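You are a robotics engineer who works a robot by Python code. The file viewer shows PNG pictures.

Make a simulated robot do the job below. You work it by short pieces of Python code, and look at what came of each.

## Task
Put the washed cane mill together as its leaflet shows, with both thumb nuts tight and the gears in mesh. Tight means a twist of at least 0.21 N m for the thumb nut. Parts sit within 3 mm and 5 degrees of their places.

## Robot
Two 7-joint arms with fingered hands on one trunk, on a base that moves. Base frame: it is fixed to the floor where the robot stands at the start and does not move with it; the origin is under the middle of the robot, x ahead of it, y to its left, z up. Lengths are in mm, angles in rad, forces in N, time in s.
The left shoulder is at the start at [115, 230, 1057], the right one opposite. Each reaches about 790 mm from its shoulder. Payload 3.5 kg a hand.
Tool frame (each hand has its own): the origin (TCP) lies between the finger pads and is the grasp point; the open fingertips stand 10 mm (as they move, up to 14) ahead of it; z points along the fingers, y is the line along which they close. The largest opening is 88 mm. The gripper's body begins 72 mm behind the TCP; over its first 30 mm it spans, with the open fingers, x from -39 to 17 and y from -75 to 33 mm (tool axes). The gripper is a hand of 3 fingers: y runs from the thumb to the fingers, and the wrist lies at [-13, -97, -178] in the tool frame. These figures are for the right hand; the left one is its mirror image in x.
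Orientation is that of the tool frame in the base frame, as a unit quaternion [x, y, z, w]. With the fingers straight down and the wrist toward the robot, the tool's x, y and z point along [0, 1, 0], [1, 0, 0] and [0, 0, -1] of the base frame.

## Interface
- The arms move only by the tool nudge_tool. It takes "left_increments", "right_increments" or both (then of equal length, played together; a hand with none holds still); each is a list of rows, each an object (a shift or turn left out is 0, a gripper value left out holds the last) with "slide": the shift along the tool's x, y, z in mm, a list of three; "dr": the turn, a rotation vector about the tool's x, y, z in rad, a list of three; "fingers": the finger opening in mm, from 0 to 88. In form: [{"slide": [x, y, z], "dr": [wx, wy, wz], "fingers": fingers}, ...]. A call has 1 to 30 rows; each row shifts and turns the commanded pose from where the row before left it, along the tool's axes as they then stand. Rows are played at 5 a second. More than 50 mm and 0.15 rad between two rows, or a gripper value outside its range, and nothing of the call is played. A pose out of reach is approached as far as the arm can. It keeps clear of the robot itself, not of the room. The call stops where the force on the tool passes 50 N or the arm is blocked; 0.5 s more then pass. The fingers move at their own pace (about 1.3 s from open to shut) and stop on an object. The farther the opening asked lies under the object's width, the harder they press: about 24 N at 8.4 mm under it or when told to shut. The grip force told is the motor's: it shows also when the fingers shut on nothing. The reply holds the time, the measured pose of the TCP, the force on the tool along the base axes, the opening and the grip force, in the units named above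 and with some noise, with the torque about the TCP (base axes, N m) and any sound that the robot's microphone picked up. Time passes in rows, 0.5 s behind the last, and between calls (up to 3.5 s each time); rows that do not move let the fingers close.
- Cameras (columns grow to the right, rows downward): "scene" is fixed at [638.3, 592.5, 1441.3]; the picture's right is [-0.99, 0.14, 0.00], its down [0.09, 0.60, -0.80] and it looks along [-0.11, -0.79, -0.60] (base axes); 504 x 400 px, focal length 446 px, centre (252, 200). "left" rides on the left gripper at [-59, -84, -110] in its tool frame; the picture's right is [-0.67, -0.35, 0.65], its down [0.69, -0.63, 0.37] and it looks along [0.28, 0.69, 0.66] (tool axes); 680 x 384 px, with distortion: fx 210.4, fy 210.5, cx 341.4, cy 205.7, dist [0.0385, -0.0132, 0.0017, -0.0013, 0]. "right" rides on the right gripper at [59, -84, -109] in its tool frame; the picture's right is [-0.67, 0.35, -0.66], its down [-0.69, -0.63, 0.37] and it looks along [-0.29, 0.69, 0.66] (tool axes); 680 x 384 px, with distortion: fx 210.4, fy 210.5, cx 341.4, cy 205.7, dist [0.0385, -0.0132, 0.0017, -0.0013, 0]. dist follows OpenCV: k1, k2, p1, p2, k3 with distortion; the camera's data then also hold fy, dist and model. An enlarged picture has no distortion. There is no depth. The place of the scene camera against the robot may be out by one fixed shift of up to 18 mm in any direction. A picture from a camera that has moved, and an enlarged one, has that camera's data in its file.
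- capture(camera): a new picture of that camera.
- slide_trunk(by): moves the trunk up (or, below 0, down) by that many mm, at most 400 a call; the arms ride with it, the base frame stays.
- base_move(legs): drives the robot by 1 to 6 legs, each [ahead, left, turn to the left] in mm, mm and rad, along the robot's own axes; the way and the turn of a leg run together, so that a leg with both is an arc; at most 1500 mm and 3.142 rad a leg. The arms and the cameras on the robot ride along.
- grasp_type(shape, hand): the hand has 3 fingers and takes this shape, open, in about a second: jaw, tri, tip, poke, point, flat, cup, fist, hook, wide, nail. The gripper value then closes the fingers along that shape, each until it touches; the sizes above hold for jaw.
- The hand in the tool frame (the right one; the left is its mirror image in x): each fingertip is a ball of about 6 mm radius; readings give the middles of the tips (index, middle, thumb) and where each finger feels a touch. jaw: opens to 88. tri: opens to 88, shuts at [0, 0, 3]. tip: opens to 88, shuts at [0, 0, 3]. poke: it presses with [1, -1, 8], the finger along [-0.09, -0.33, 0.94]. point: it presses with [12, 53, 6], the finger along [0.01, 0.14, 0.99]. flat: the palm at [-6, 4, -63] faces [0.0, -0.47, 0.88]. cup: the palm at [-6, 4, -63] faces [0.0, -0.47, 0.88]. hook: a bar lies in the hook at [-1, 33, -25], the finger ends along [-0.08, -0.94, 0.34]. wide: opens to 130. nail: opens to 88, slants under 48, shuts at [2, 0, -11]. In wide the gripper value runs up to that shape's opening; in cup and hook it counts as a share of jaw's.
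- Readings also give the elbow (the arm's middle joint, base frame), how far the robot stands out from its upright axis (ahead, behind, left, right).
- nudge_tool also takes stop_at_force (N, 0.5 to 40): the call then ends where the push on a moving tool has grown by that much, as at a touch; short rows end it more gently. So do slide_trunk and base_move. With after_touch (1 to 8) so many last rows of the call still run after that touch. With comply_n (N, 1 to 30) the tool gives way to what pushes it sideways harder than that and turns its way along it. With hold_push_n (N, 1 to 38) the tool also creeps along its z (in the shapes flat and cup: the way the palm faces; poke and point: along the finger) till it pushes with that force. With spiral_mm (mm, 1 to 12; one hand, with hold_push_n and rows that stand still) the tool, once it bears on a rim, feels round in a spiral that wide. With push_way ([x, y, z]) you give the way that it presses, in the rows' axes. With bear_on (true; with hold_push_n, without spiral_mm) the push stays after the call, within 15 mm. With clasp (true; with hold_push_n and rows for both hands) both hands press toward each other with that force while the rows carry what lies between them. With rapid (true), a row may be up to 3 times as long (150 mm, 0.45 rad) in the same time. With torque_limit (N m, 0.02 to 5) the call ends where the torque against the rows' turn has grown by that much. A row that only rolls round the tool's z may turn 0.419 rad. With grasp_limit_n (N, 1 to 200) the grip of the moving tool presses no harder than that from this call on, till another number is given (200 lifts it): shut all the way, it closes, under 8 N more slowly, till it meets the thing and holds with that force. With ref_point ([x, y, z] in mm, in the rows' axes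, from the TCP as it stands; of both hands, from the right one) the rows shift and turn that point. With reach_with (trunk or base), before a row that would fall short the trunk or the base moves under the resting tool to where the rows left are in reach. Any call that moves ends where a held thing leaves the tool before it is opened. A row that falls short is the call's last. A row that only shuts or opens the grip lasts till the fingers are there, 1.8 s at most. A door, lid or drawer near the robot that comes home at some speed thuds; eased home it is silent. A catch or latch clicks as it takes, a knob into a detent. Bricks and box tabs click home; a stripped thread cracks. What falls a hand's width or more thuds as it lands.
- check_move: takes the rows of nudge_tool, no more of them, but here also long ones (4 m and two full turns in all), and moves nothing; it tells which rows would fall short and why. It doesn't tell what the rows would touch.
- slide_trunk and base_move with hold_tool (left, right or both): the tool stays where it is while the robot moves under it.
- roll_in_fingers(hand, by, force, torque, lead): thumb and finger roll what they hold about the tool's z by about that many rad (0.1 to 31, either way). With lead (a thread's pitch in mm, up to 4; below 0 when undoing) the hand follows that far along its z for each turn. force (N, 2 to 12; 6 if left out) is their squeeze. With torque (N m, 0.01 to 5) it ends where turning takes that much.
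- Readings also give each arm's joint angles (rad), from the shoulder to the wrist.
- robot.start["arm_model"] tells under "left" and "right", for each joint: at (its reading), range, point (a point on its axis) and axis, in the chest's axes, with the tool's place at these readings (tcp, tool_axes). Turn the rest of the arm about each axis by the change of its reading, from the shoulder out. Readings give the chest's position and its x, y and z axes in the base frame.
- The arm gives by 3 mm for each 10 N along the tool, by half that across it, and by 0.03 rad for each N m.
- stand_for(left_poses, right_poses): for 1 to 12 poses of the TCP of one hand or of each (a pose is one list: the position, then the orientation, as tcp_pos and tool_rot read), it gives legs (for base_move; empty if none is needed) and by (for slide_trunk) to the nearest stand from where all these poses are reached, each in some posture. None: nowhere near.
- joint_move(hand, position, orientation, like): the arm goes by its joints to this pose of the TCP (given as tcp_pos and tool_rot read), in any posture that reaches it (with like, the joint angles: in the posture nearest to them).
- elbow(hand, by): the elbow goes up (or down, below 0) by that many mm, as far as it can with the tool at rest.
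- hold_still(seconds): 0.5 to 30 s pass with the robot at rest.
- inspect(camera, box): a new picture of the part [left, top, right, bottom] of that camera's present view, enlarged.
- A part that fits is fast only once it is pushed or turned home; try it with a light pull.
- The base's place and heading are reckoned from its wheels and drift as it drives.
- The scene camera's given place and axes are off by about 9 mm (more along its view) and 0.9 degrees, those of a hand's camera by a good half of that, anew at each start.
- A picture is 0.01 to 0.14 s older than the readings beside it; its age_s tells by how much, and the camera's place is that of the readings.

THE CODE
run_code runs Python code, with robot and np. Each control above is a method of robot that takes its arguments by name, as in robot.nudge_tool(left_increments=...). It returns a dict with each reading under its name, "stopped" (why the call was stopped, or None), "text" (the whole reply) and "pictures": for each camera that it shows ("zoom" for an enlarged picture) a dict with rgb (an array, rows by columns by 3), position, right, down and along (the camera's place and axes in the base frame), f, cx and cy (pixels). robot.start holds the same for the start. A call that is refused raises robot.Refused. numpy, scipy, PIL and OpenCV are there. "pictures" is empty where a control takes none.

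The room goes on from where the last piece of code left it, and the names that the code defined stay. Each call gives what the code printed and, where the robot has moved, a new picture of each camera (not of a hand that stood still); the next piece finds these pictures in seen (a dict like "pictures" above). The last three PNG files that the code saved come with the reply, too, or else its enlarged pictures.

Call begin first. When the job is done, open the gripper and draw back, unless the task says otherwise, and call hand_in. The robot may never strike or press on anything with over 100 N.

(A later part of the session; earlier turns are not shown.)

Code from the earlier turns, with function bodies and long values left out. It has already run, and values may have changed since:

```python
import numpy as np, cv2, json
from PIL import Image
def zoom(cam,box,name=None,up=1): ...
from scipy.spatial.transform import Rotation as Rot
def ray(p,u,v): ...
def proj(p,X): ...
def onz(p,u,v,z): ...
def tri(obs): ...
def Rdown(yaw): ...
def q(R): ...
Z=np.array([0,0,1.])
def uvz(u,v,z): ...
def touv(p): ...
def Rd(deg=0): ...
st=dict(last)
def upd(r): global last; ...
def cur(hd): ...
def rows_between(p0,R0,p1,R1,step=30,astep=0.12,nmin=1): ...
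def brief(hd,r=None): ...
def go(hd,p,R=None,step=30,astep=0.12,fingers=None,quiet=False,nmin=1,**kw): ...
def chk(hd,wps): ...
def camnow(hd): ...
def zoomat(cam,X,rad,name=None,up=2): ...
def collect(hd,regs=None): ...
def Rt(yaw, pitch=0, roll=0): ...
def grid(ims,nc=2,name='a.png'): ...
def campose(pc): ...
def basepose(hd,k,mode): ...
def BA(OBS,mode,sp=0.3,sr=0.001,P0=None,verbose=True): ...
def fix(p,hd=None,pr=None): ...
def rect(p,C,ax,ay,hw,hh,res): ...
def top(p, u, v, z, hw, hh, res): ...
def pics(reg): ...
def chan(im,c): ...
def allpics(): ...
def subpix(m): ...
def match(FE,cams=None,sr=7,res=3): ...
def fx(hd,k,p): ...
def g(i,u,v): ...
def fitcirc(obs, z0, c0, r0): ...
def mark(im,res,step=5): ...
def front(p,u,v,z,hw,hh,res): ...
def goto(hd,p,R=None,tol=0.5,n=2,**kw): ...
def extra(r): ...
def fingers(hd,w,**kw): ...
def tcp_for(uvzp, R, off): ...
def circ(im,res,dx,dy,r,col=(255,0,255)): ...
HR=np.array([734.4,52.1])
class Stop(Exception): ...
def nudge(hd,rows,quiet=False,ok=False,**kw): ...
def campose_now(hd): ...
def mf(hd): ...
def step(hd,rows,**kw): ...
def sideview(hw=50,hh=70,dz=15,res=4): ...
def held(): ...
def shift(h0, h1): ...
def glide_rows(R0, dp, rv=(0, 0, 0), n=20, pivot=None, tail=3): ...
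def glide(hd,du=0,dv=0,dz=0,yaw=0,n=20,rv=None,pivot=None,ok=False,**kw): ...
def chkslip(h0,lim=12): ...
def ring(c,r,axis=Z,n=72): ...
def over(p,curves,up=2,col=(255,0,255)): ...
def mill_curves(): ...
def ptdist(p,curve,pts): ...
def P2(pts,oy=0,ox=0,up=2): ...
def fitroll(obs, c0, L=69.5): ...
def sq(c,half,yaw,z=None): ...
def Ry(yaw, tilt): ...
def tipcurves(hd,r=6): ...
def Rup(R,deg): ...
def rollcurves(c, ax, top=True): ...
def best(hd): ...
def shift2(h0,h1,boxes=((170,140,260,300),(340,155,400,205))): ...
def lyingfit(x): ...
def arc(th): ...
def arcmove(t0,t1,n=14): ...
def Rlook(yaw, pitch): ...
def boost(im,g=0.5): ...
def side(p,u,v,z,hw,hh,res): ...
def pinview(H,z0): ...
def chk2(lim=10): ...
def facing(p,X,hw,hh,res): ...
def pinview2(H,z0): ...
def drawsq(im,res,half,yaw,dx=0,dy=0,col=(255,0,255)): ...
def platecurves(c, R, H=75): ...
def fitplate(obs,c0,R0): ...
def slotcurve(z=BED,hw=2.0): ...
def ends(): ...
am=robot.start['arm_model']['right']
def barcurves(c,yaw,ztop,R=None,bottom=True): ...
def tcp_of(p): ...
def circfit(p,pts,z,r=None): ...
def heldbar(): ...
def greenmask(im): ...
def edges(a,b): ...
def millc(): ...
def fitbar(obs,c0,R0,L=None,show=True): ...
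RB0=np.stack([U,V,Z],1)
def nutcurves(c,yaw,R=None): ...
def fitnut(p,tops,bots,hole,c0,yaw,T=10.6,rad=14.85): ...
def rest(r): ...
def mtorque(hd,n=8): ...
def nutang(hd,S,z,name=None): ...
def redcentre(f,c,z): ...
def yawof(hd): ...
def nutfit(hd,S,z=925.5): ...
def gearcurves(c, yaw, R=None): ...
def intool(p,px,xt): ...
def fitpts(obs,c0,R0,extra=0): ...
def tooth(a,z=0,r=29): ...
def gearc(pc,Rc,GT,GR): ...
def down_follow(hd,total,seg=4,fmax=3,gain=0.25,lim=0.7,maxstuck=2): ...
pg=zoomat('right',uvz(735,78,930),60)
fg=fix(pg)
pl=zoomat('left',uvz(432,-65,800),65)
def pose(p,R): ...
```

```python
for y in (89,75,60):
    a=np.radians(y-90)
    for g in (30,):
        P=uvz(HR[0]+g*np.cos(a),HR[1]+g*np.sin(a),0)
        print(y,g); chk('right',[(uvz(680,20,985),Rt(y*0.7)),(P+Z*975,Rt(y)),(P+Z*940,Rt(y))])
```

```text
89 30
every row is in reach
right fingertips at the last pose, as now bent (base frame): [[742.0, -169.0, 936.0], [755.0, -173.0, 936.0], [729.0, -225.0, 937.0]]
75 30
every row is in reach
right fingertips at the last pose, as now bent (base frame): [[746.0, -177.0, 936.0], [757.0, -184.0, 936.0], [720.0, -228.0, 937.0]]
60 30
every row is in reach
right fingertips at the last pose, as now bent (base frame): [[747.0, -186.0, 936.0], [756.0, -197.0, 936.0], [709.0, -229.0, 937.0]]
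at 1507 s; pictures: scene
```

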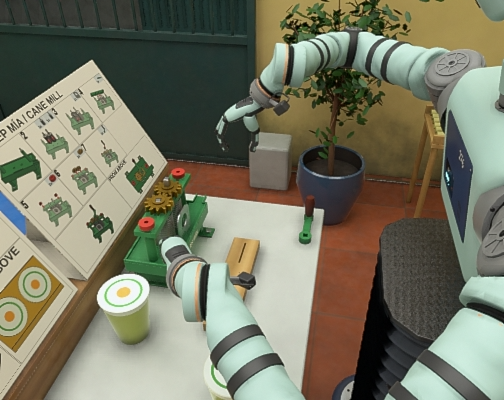

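```python
go('left',uvz(600,270,940),Rlook(-60,30),stop_at_force=8)
go('right',uvz(600,-40,930),Rt(0),stop_at_force=8)
r=upd(robot.slide_trunk(by=100)); print(r['stopped']); brief('right'); brief('left'); print(touv(st['chest position']),st['trunk travel left (down, up)'])
chk('right',[(uvz(540,-50,920),Rt(-4)),(uvz(470,-50,880),Rt(-4)),(uvz(433,-45,860),Rt(-4)),(uvz(433,-55,772),Rt(-4))])
chk('left',[(uvz(540,190,900),Rlook(-80,30))])
```

```text
t=1510.8 left uvz=[597.1 272.4 939.3] yaw=-60.0 tilt=[ 14.3 -24.8] F=[ 0.5 -0.2 -1.2] T=[-0.03 -0.02  0.02] w=19.6 ff=0.0 stop=None
t=1513.4 right uvz=[599.7 -39.5 929.1] yaw=0.1 tilt=[-0.3 -0.1] F=[ 0.5 -0.2 -0.5] T=[-0.01 -0.01 -0.04] w=44.9 ff=0.0 stop=None
None
t=1515.2 right uvz=[ 599.6  -40.2 1028.2] yaw=0.1 tilt=[-0.1  0.1] F=[0.2 0.3 0.5] T=[-0.04 -0.01 -0.02] w=44.9 ff=0.1 stop=None
t=1515.2 left uvz=[ 599.8  272.2 1039.5] yaw=-60.2 tilt=[ 14.5 -24.8] F=[ 0.1 -0.2 -0.1] T=[ 0.01 -0.01  0.03] w=19.6 ff=0.1 stop=None
[  95.001  151.058 1229.   ] [-307.0, 147.0]
every row is in reach
right fingertips at the last pose, as now bent (base frame): [[420.0, -195.0, 770.0], [414.0, -208.0, 770.0], [365.0, -179.0, 770.0]]
every row is in reach
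left fingertips at the last pose, as now bent (base frame): [[562.0, -10.0, 906.0], [575.0, -11.0, 906.0], [573.0, 18.0, 891.0]]
at 1515 s; pictures: scene, right, left
```

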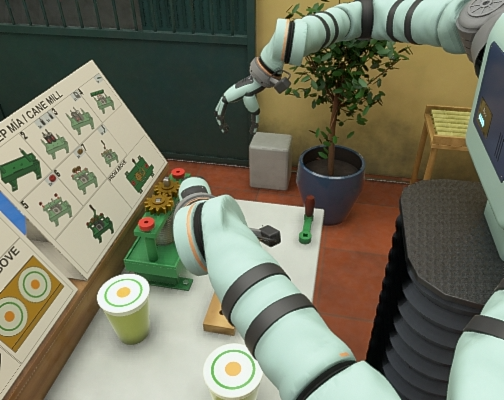

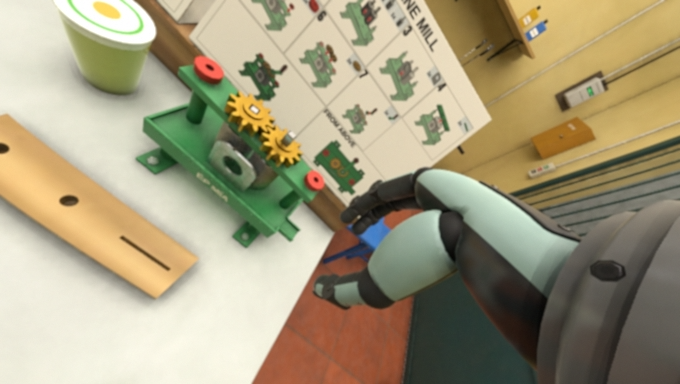

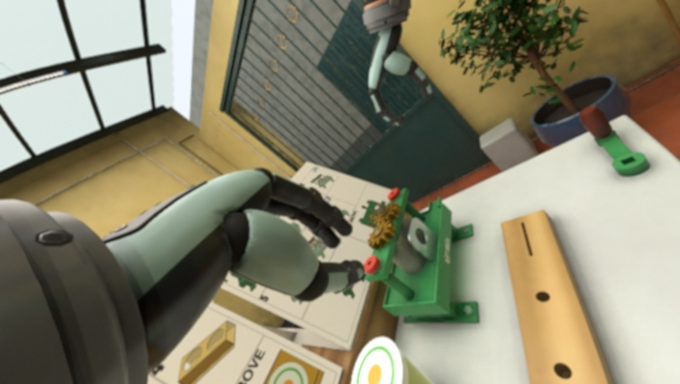

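```python
go('left',uvz(580,190,890),Rlook(-80,30),stop_at_force=8); print(touv(st['left_elbow']))
go('right',uvz(540,-50,930),Rt(-4),stop_at_force=8)
go('right',uvz(445,-70,900),Rt(-4),stop_at_force=6); print(touv(st['right_elbow']),st['right_joint angles'])
pk=zoomat('right',uvz(432,-62,790),70); fk=fix(pk); pc,Rc=tcp_of(pk); print(touv(pc))
pl=zoomat('left',uvz(432,-62,800),60); fl=fix(pl)
Image.fromarray(over(fk,[])).save('a.png'); Image.fromarray(over(fl,[])).save('b.png')
Image.fromarray(mark(top(fk,432,-62,774.5,65,35,9),9,5)).save('c.png')
```

```text
t=1522.5 left uvz=[579.5 190.6 890.6] yaw=-79.7 tilt=[  5. -28.] F=[-0.1 -0.3 -0.4] T=[-0.02  0.    0.  ] w=19.6 ff=0.0 stop=None
[ 321.488  520.411 1025.3  ]
t=1527.5 right uvz=[539.  -48.3 930. ] yaw=-3.9 tilt=[-0.4  0.2] F=[-0.2 -0.1 -0.3] T=[0.01 0.01 0.01] w=44.9 ff=0.1 stop=None
t=1532.0 right uvz=[444.3 -71.3 901.4] yaw=-4.3 tilt=[0.2 0. ] F=[ 0.  -0.3  0.3] T=[ 0.   -0.03  0.01] w=44.9 ff=0.0 stop=None
[ 266.082 -344.55  1133.5  ] [0.611, 1.196, -1.134, 2.45, 0.787, -1.674, 2.054]
[445.119 -69.052 901.224]
at 1532 s; pictures: scene, right, left, a.png, b.png, c.png
```

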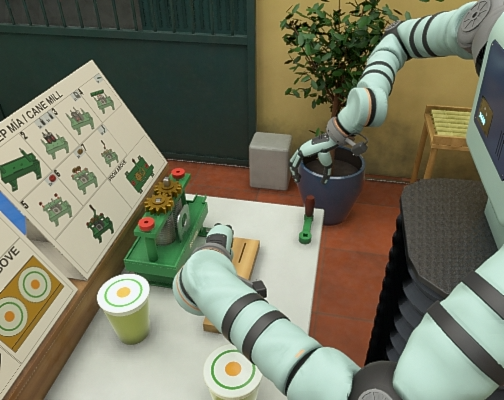

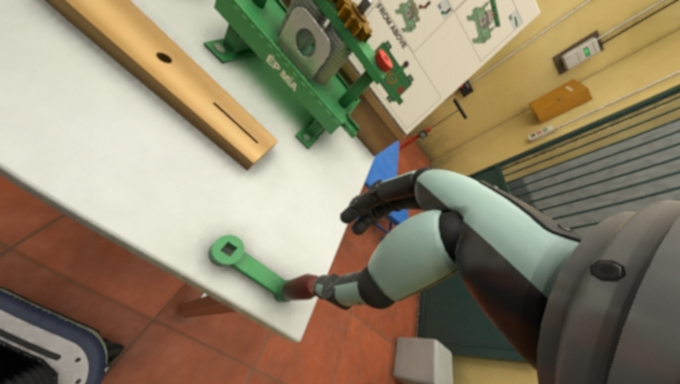

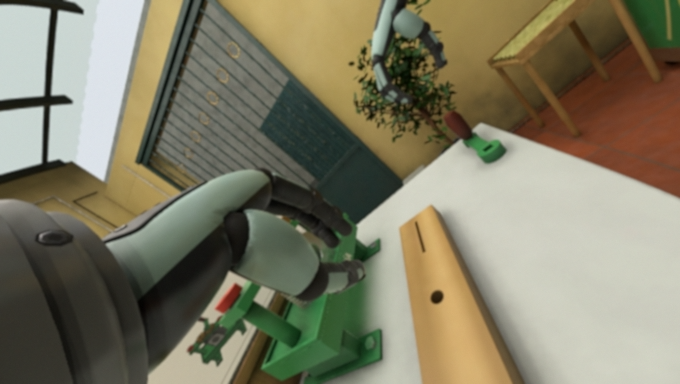

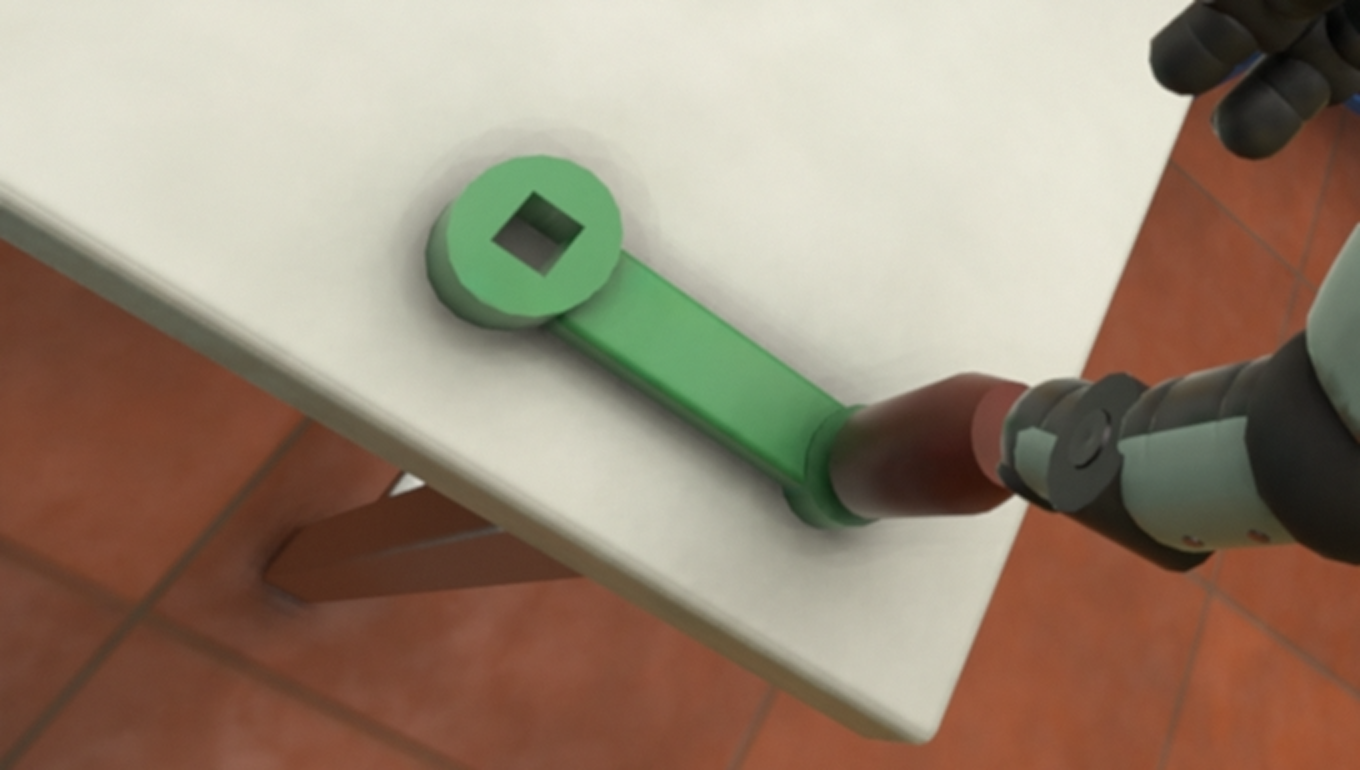

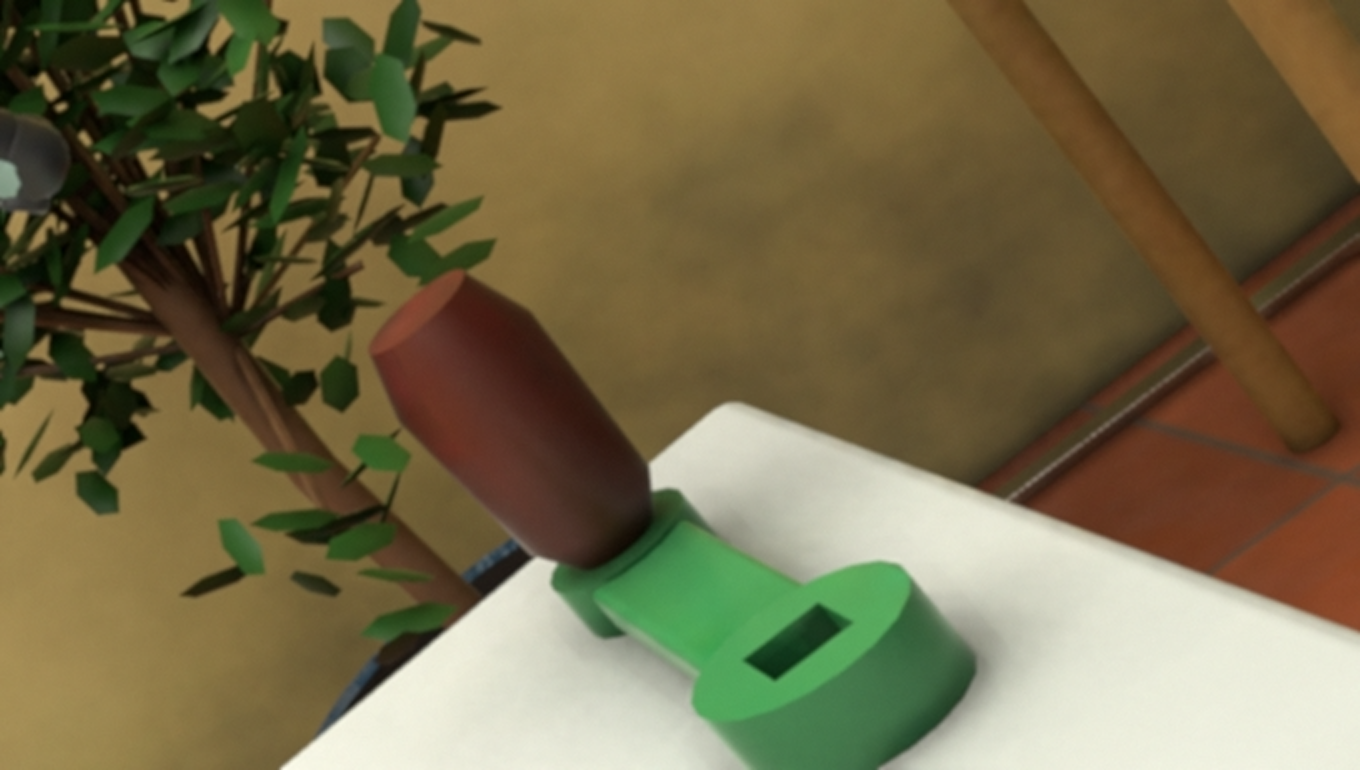

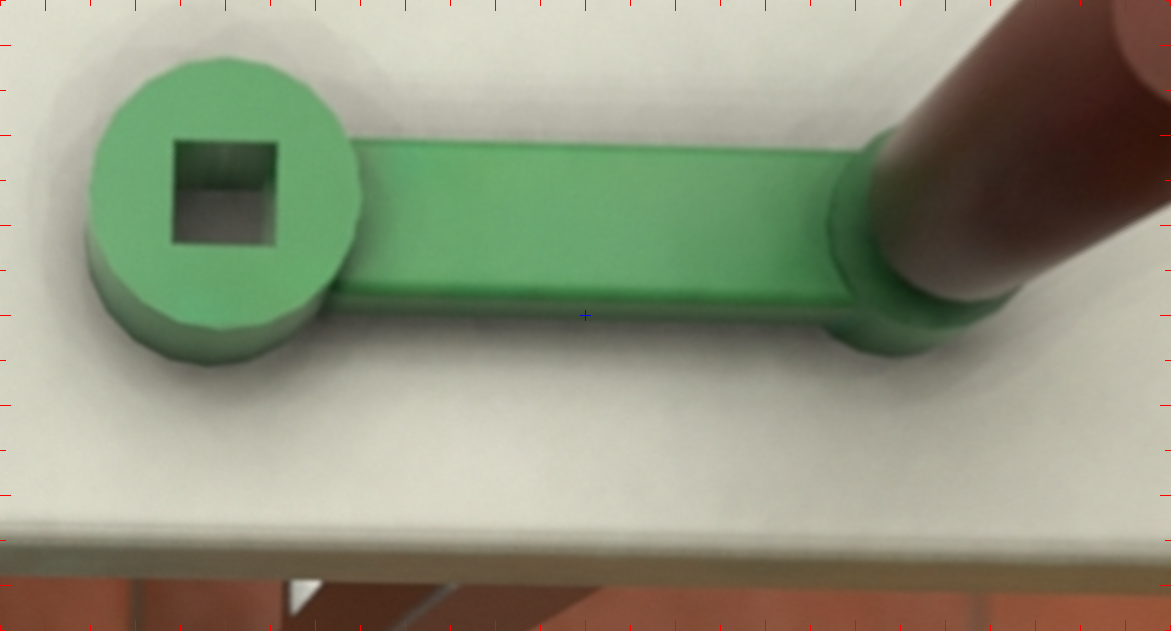

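```python
for nm,a,b in [('hole',(539,233),(797,642)),('c(+u,+v)',(533,191),(775,680)),('c(-u,+v)',(492,240),(851,622)),('c(-u,-v)',(545,276),(820,604)),('c(+u,-v)',(585,228),(744,660)),('arm corner -u',(803,478),(683,521)),('arm corner +u',(843,405),(596,594))]:
    X,res=tri([(fk,*P2([a])[0]),(fl,*P2([b])[0])]); print(nm,touv(X).round(1),res)
o,d=ray(fl,*P2([(419,313)])[0]); o=touv(o); d=touv(d); print('handle top',(o+d*(-102-o[1])/d[1]).round(1))
for q in [(372,350),(465,272),(400,420),(530,315),(535,555),(650,465)]:
    o,d=ray(fl,*P2([q])[0]); o=touv(o); d=touv(d); print(q,(o+d*(-102-o[1])/d[1]).round(1))
```

```text
hole [444.9 -21.7 776.3] [0.2, 0.2]
c(+u,+v) [450.6 -16.2 776.5] [0.1, 0.1]
c(-u,+v) [439.4 -16.1 776.5] [0.1, 0.1]
c(-u,-v) [439.  -27.3 776.1] [0.3, 0.3]
c(+u,-v) [450.3 -27.8 776.1] [0.2, 0.2]
arm corner -u [434.9 -92.7 771.1] [0.2, 0.2]
arm corner +u [451.5 -93.2 770.6] [0.2, 0.2]
handle top [ 442.5 -102.   827.9]
(372, 350) [ 451.3 -102.   828.7]
(465, 272) [ 433.7 -102.   827.7]
(400, 420) [ 455.1 -102.   815.8]
(530, 315) [ 430.7 -102.   814.3]
(535, 555) [ 453.4 -102.   780. ]
(650, 465) [ 431.7 -102.   779.1]
at 1532 s; pictures: none, as the robot has not moved
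```

```python
KH=np.array([444.9,-21.8]); KY=-1.3
def crankcurves(c,R):  # c: centre of the hub's top; R columns: across (+u at pick), along (toward the hub end, +v at pick), up
    e,l,n=R.T
    return [ring(c,15,n),np.array([c+5.72*(i*e+j*l) for i,j in((1,1),(1,-1),(-1,-1),(-1,1),(1,1))]),ring(c-14*n,15,n),
            np.array([c-12*l+9*e-5*n,c-72*l+9*e-5*n]),np.array([c-12*l-9*e-5*n,c-72*l-9*e-5*n]),ring(c-80*l+51.5*n,9,n)]
RK=Rot.from_rotvec(Z*np.radians(KY)).as_matrix()@RB0
G=KH-38*np.array([np.sin(np.radians(-KY)),np.cos(np.radians(KY))]); p0=touv(pc); print(G)
step('right',[{'fingers':32},{}])
glide('right',G[0]-p0[0]+0.5,G[1]-p0[1]+4,-40,yaw=KY-yawof('right'),n=12,stop_at_force=4)
glide('right',0,0,-66,n=16,stop_at_force=3); brief('right'); print(touv(st['right_elbow']),st['right_fingertips'])
pk=zoomat('right',uvz(444,-55,785),55); fk=fix(pk); pc,Rc=tcp_of(pk); print(touv(pc))
pl=zoomat('left',uvz(444,-62,815),60); fl=fix(pl)
Image.fromarray(over(fk,crankcurves(uvz(*KH,776.5),RK))).save('a.png'); Image.fromarray(over(fl,[])).save('b.png')
Image.fromarray(mark(top(fk,*touv(pc)[:2],776.5,60,25,10),10,5)).save('c.png')
```

```text
[444.038 -59.79 ]
t=1533.1 uvz=[444.4 -71.1 901.4] mF=[-0.164 -0.109  0.06 ] T=[-0.02 -0.01 -0.01] w=31.3 ff=0.0  
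t=1536.4 uvz=[444.2 -57.7 860.4] mF=[-0.223  0.283 -0.19 ] T=[-0.01 -0.   -0.02] w=31.1 ff=0.1  
t=1540.8 uvz=[444.8 -58.4 794.8] mF=[-0.156  0.148  0.21 ] T=[ 0.03 -0.01  0.01] w=31.1 ff=0.1  
t=1540.8 right uvz=[444.8 -58.4 794.8] yaw=-1.6 tilt=[ 0.3 -0.2] F=[ 0.  -0.1 -1.1] T=[ 0.03 -0.01  0.01] w=31.1 ff=0.1 stop=None
[ 257.376 -317.725 1076.2  ] [[7.7, 22.6, 2.9], [-6.9, 20.9, 2.5], [0.0, -23.5, 2.3]]
[443.778 -56.355 795.013]
at 1541 s; pictures: scene, right, a.png, b.png, c.png
```

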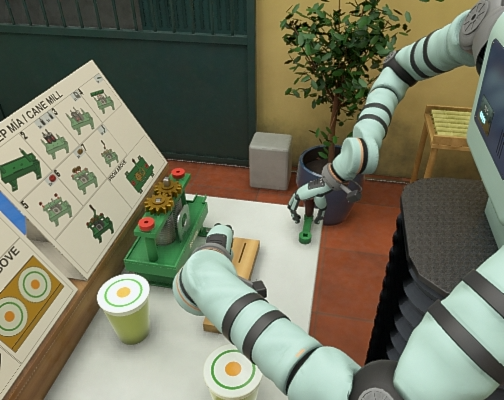

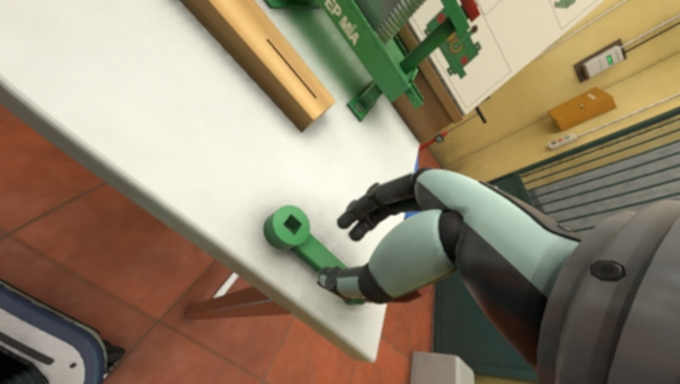

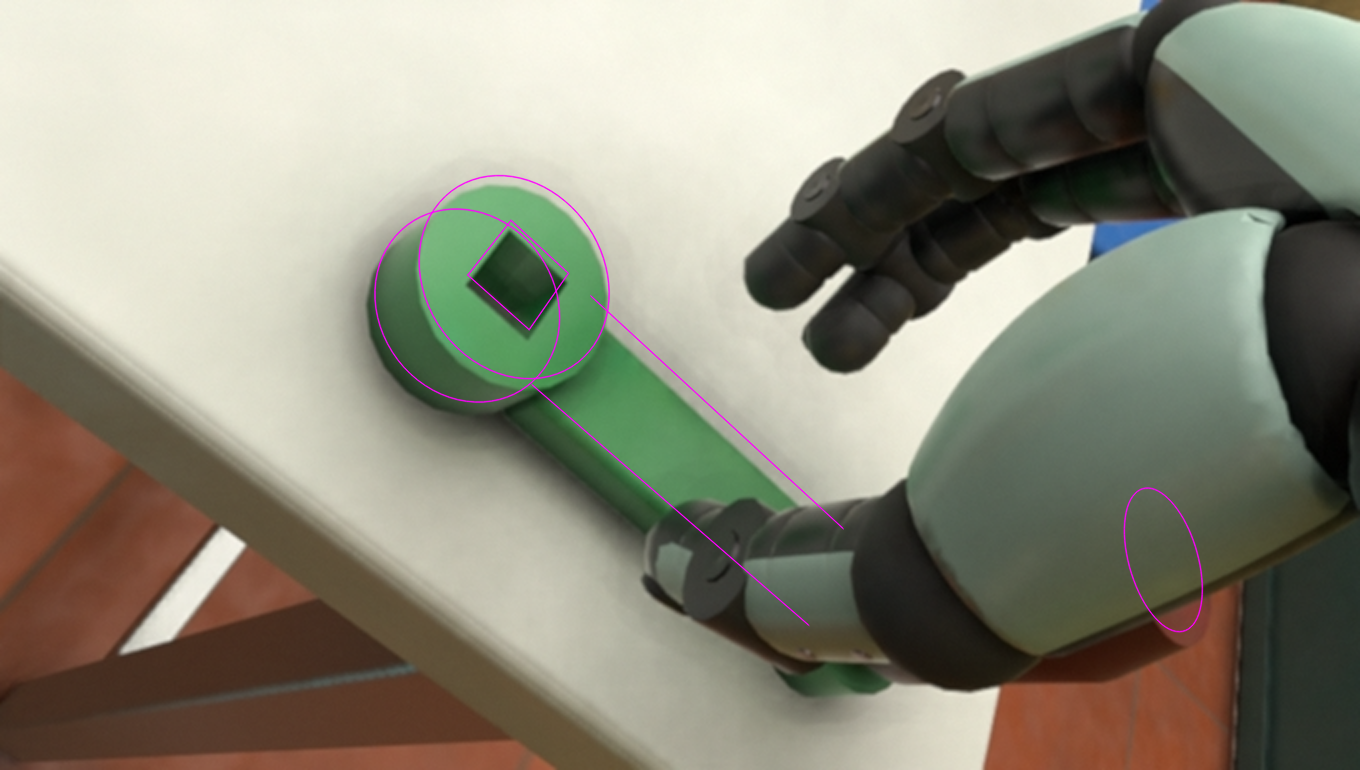

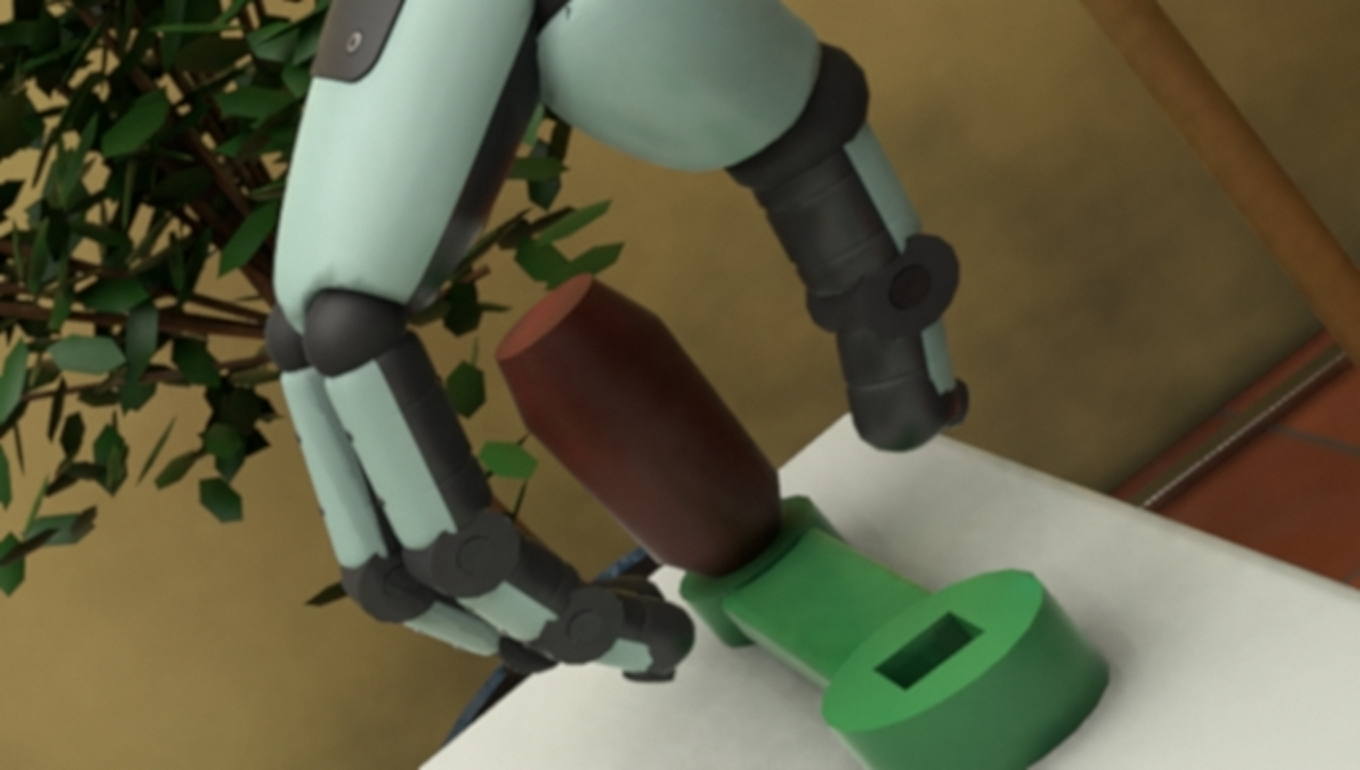

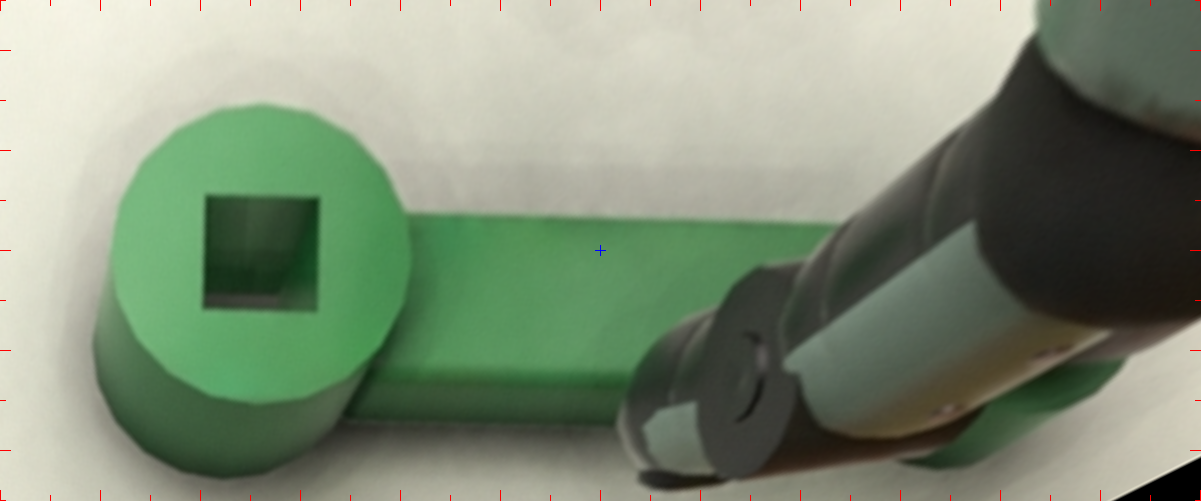

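```python
glide('right',-0.5,-4.5,-18,n=10,stop_at_force=3)
step('right',[{'fingers':25},{}])
r=step('right',[{'slide':[0,0,0.6]}]*22,stop_at_force=2.5)
r=step('right',[{'fingers':0}]+[{}]*6,hold_push_n=3,grasp_limit_n=200); print(st['right_fingertips'],st['right_touch'])
k0=heldbar()
glide('right',0,0,9,n=12)
k1=heldbar(); T=mtorque('right',4); k2=heldbar()
grid([edges(k0,k1),edges(k1,k2)],1,'c.png')
pk=zoomat('right',cur('right')[0]+uvz(0,15,5),45); fk=fix(pk); pc,Rc=tcp_of(pk); print(touv(pc))
pl=zoomat('left',uvz(444,-55,795),50); fl=fix(pl)
Image.fromarray(over(fk,[])).save('a.png'); Image.fromarray(over(fl,[])).save('b.png')
```

```text
t=1543.6 uvz=[444.1 -62.2 776.4] mF=[ 0.136 -0.429 -0.29 ] T=[ 0.01 -0.01 -0.03] w=31.1 ff=0.0  
t=1544.9 uvz=[444.1 -62.2 776.4] mF=[-0.167 -0.131  0.07 ] T=[-0.01 -0.    0.02] w=25.3 ff=0.0  
t=1548.0 uvz=[444.6 -62.8 770.4] mF=None T=[-0.02  0.07  0.02] w=26.1 ff=0.0 stopped in row 13 (right hand): the force on the tool changed by as much as was asked; the commanded pose now lies on the row's line, as far along as the tool got 
t=1550.0 uvz=[445.9 -61.9 770.5] mF=[-0.029 -0.475  2.34 ] T=[-0.01 -0.04 -0.03] w=11.4 ff=23.8  
[[7.8, 12.2, 2.4], [-7.1, 12.7, 2.9], [0.7, -12.9, 2.2]] [[7.0, 10.2, 5.4], [-7.3, 8.3, 3.2], [1.2, -9.0, 2.6]]
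t=1553.1 uvz=[445.1 -61.9 778. ] mF=[-0.122 -0.137 -1.7  ] T=[ 0.03 -0.03  0.01] w=11.2 ff=23.9  
T [ 0.032 -0.008  0.012] +- [0.008 0.003 0.007] F [-0.1  0.1 -1.8]
[447.201 -59.824 777.679]
at 1555 s; pictures: scene, right, c.png, a.png, b.png
```

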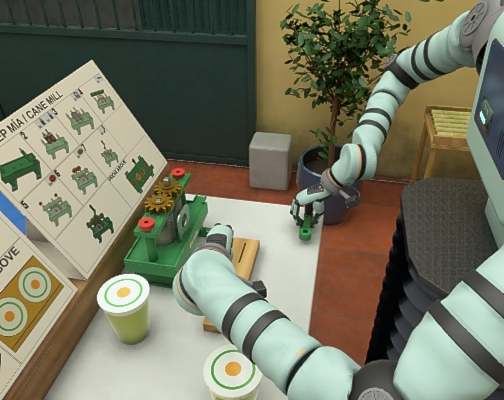

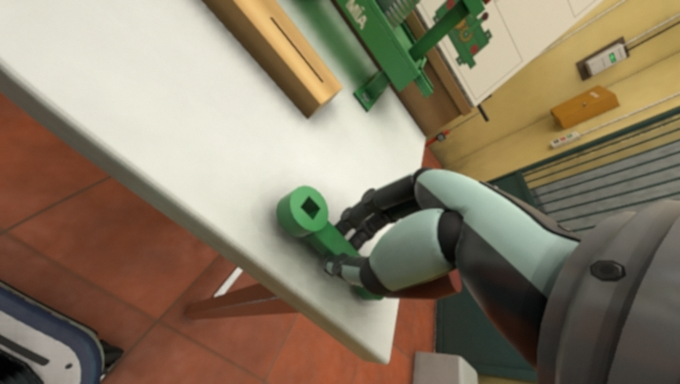

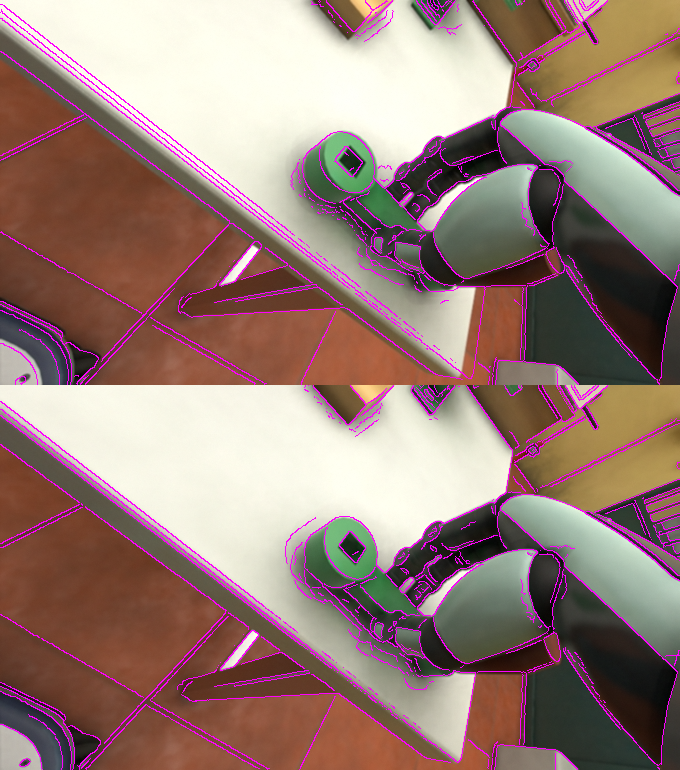

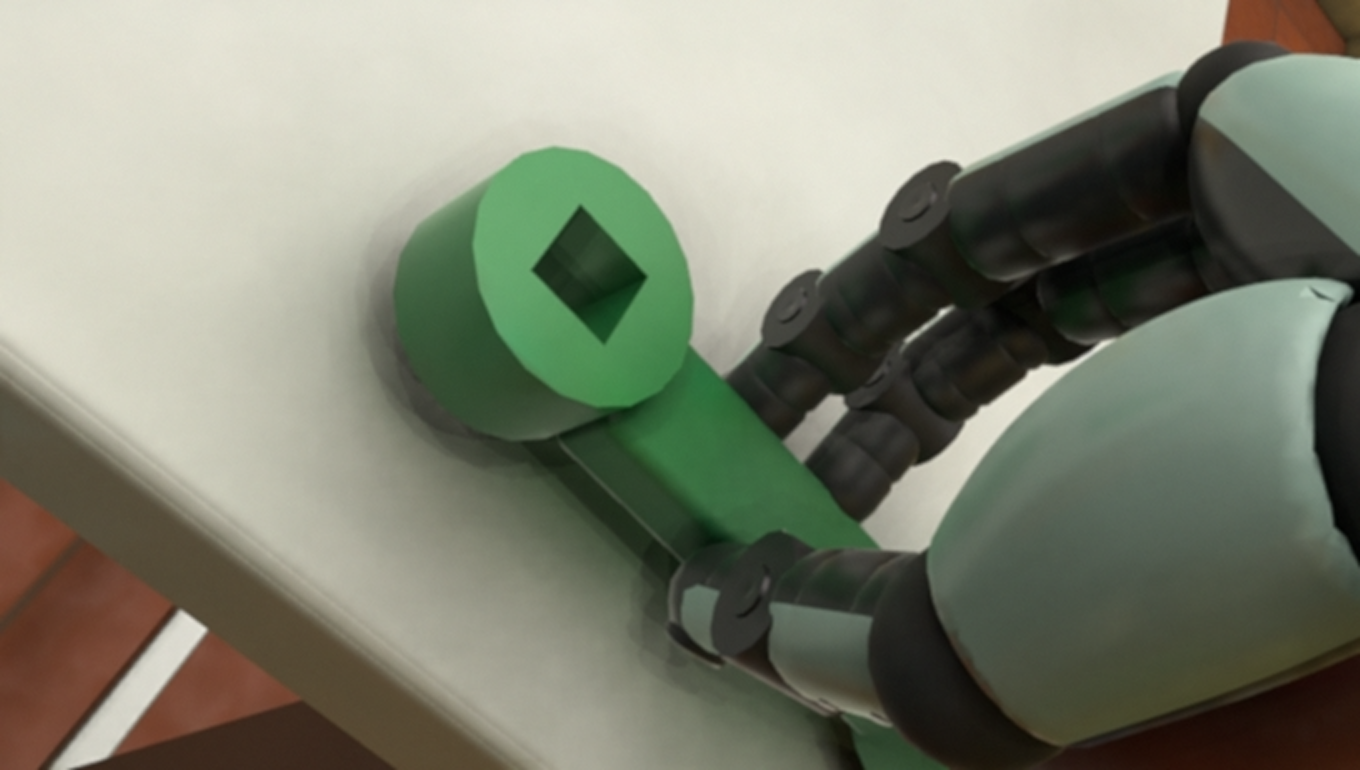

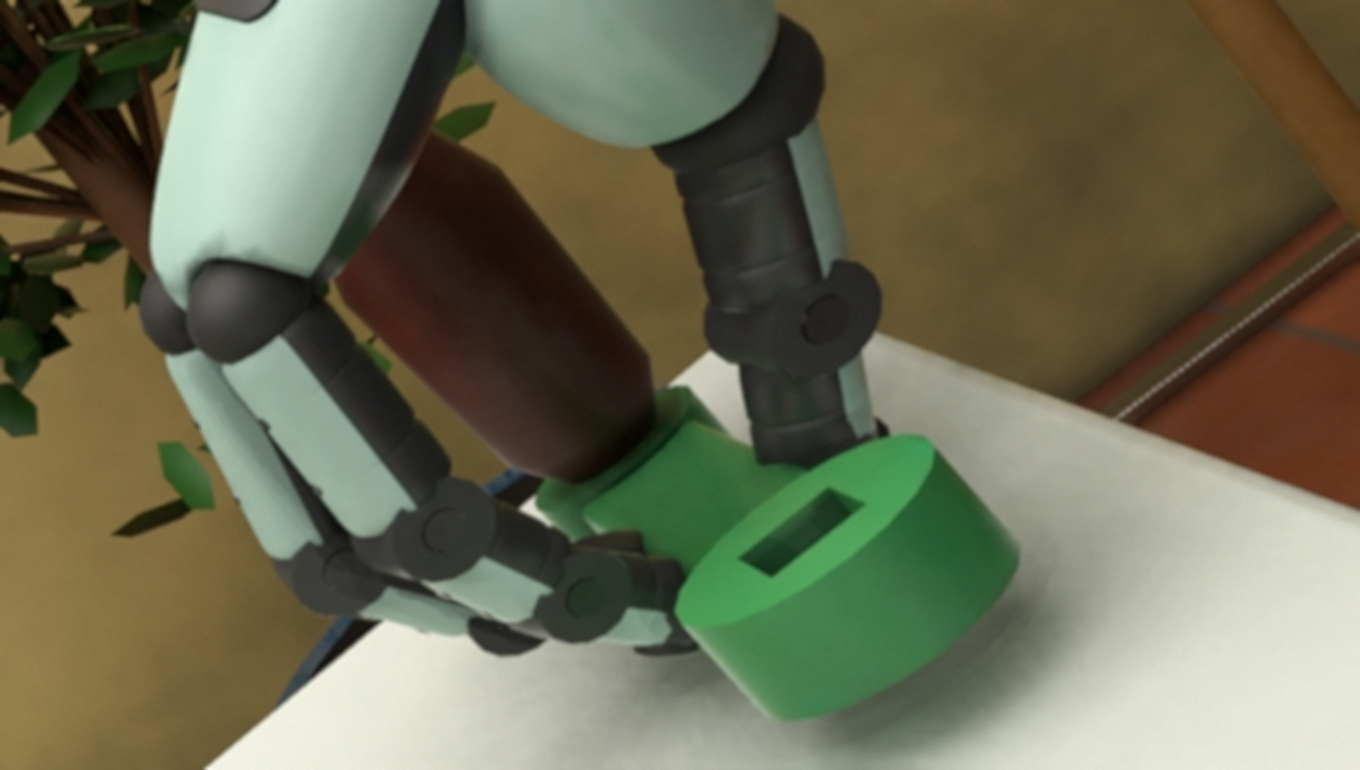

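```python
r=step('right',[{'slide':[0,0,0.6]}]*18,stop_at_force=3)
step('right',[{'fingers':27},{}])
glide('right',0,0,3,n=3)
r=glide('right',-0.3,-11,0,n=12,stop_at_force=2,ok=True)
pl=zoomat('left',uvz(444,-70,805),55); fl=fix(pl); Image.fromarray(over(fl,[])).save('b.png')
pk=zoomat('right',cur('right')[0]+uvz(0,20,5),45); fk=fix(pk); pc,Rc=tcp_of(pk); print(touv(pc), st['right_touch'])
Image.fromarray(mark(top(fk,touv(pc)[0],touv(pc)[1]+20,776.5,50,25,10),10,5)).save('c.png')
```

```text
t=1559.0 uvz=[445.6 -61.1 770.5] mF=None T=[-0.02 -0.02 -0.01] w=10.8 ff=23.6 stopped in row 17 (right hand): the force on the tool changed by as much as was asked; the commanded pose now lies on the row's line, as far along as the tool got 
t=1560.7 uvz=[446.2 -61.3 770.4] mF=[ 0.153 -0.265  1.02 ] T=[ 0.01 -0.02  0.02] w=28.7 ff=8.1  
t=1562.0 uvz=[444.6 -61.1 772.6] mF=[ 0.191 -0.189  0.19 ] T=[ 0.02 -0.03  0.  ] w=27.0 ff=0.1  
t=1565.2 uvz=[446.5 -71.6 774.3] mF=[ 0.315 -0.368  0.01 ] T=[ 0.03 -0.01 -0.01] w=27.0 ff=0.0  
[445.656 -72.049 772.913] [None, None, [3.3, -24.6, 10.0]]
at 1565 s; pictures: scene, right, b.png, c.png
```

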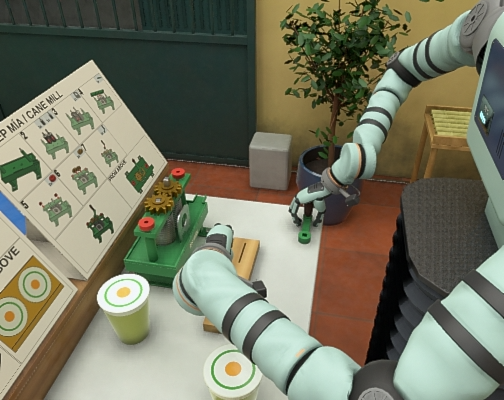

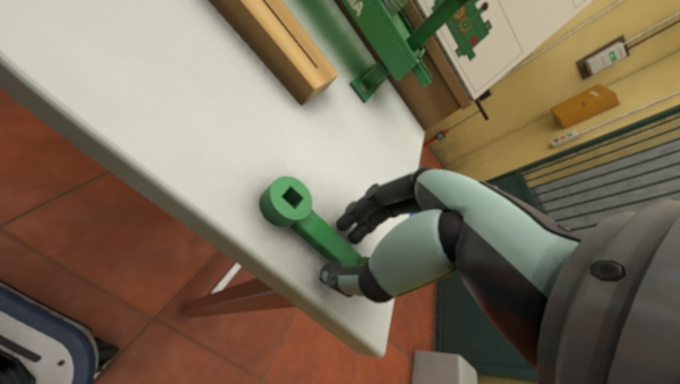

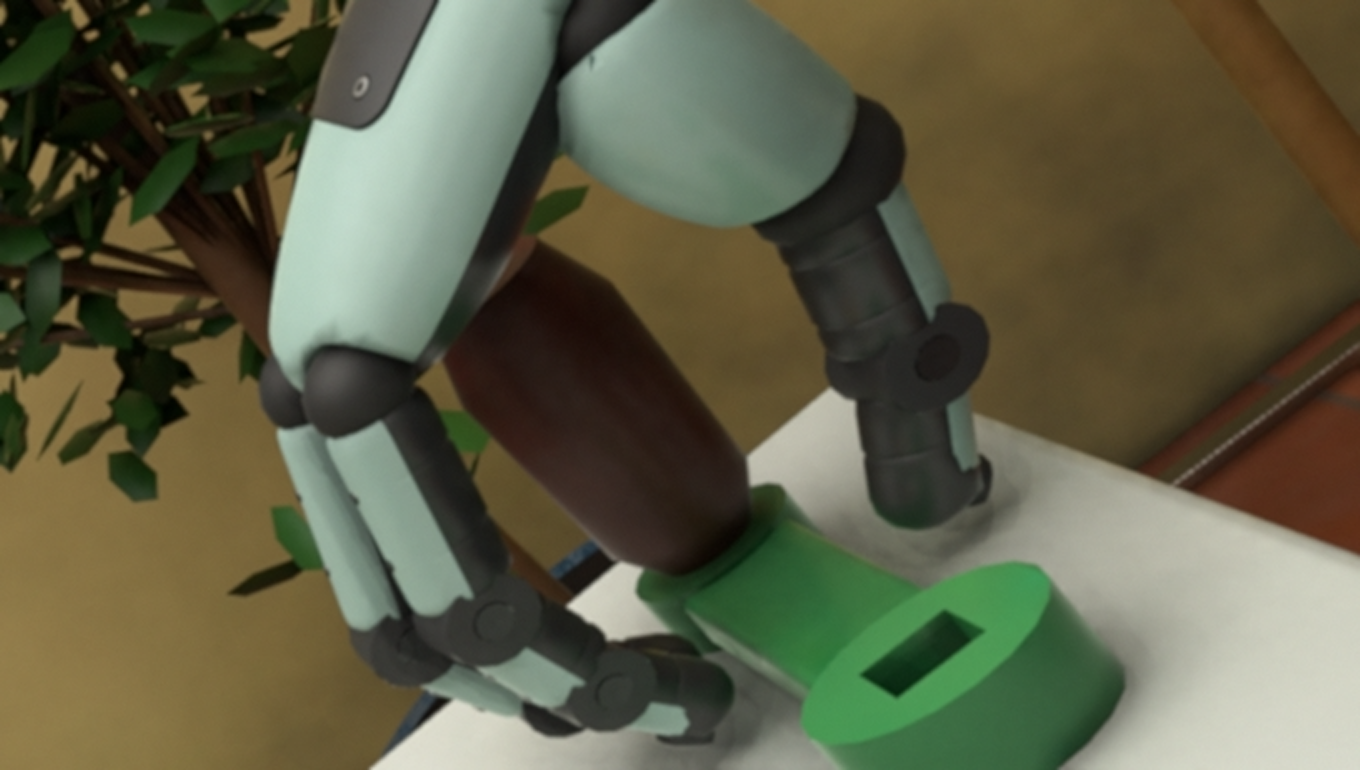

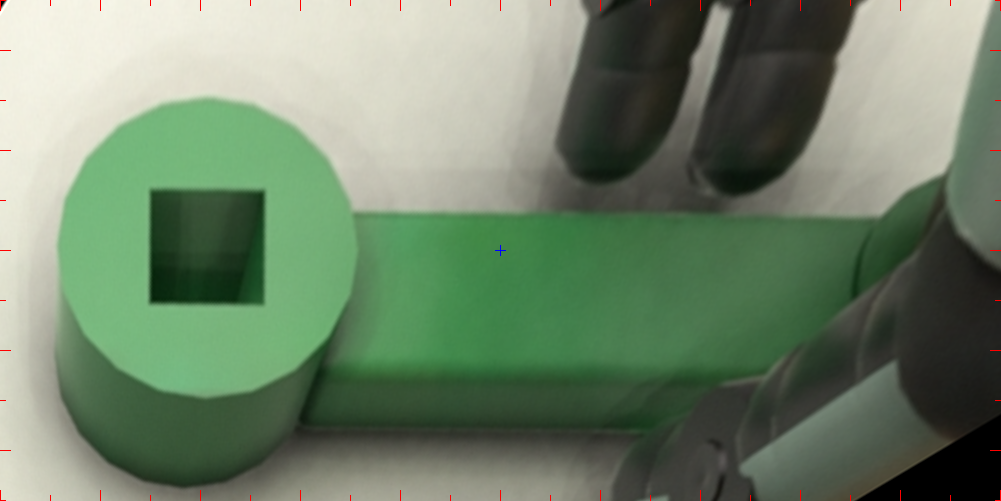

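```python
glide('right',0.3,0,0,yaw=0.9,n=2)
r=step('right',[{'slide':[0,0,0.5]}]*16,stop_at_force=2.5)
r=step('right',[{'fingers':0}]+[{}]*6,hold_push_n=3,grasp_limit_n=200); print(st['right_fingertips'],st['right_touch'])
k0=heldbar()
glide('right',0,0,12,n=12)
k1=heldbar(); T=mtorque('right',6); k2=heldbar()
grid([edges(k0,k1),edges(k1,k2)],1,'c.png')
pk=zoomat('right',cur('right')[0]+uvz(0,20,5),50); fk=fix(pk); pc,Rc=tcp_of(pk); print(touv(pc))
pl=zoomat('left',uvz(444,-55,795),50); fl=fix(pl)
Image.fromarray(over(fk,[])).save('a.png'); Image.fromarray(over(fl,[])).save('b.png')
```

```text
t=1566.3 uvz=[444.5 -72.1 773.4] mF=[-0.214  0.35   0.04 ] T=[-0.02  0.02  0.01] w=27.0 ff=0.1  
t=1568.8 uvz=[445.1 -72.5 769.5] mF=None T=[-0.02  0.03  0.01] w=28.8 ff=0.0 stopped in row 10 (right hand): the force on the tool changed by as much as was asked; the commanded pose now lies on the row's line, as far along as the tool got 
t=1571.2 uvz=[444.8 -72.3 769.3] mF=[-0.183 -0.052  2.47 ] T=[ 0.04 -0.03 -0.03] w=11.7 ff=23.8  
[[7.7, 10.7, 3.4], [-6.2, 12.2, 3.0], [-0.3, -13.5, 1.2]] [[7.9, 9.2, 4.1], [-6.2, 9.4, 3.3], [0.4, -10.2, 2.0]]
t=1574.2 uvz=[445.1 -73.1 780.4] mF=[-0.012 -0.585 -1.81 ] T=[ 0.02 -0.    0.  ] w=11.7 ff=24.4  
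T [ 0.012  0.025 -0.01 ] +- [0.008 0.006 0.009] F [-0.1 -0.  -1.9]
[445.856 -71.241 780.371]
at 1577 s; pictures: scene, right, c.png, a.png, b.png
```

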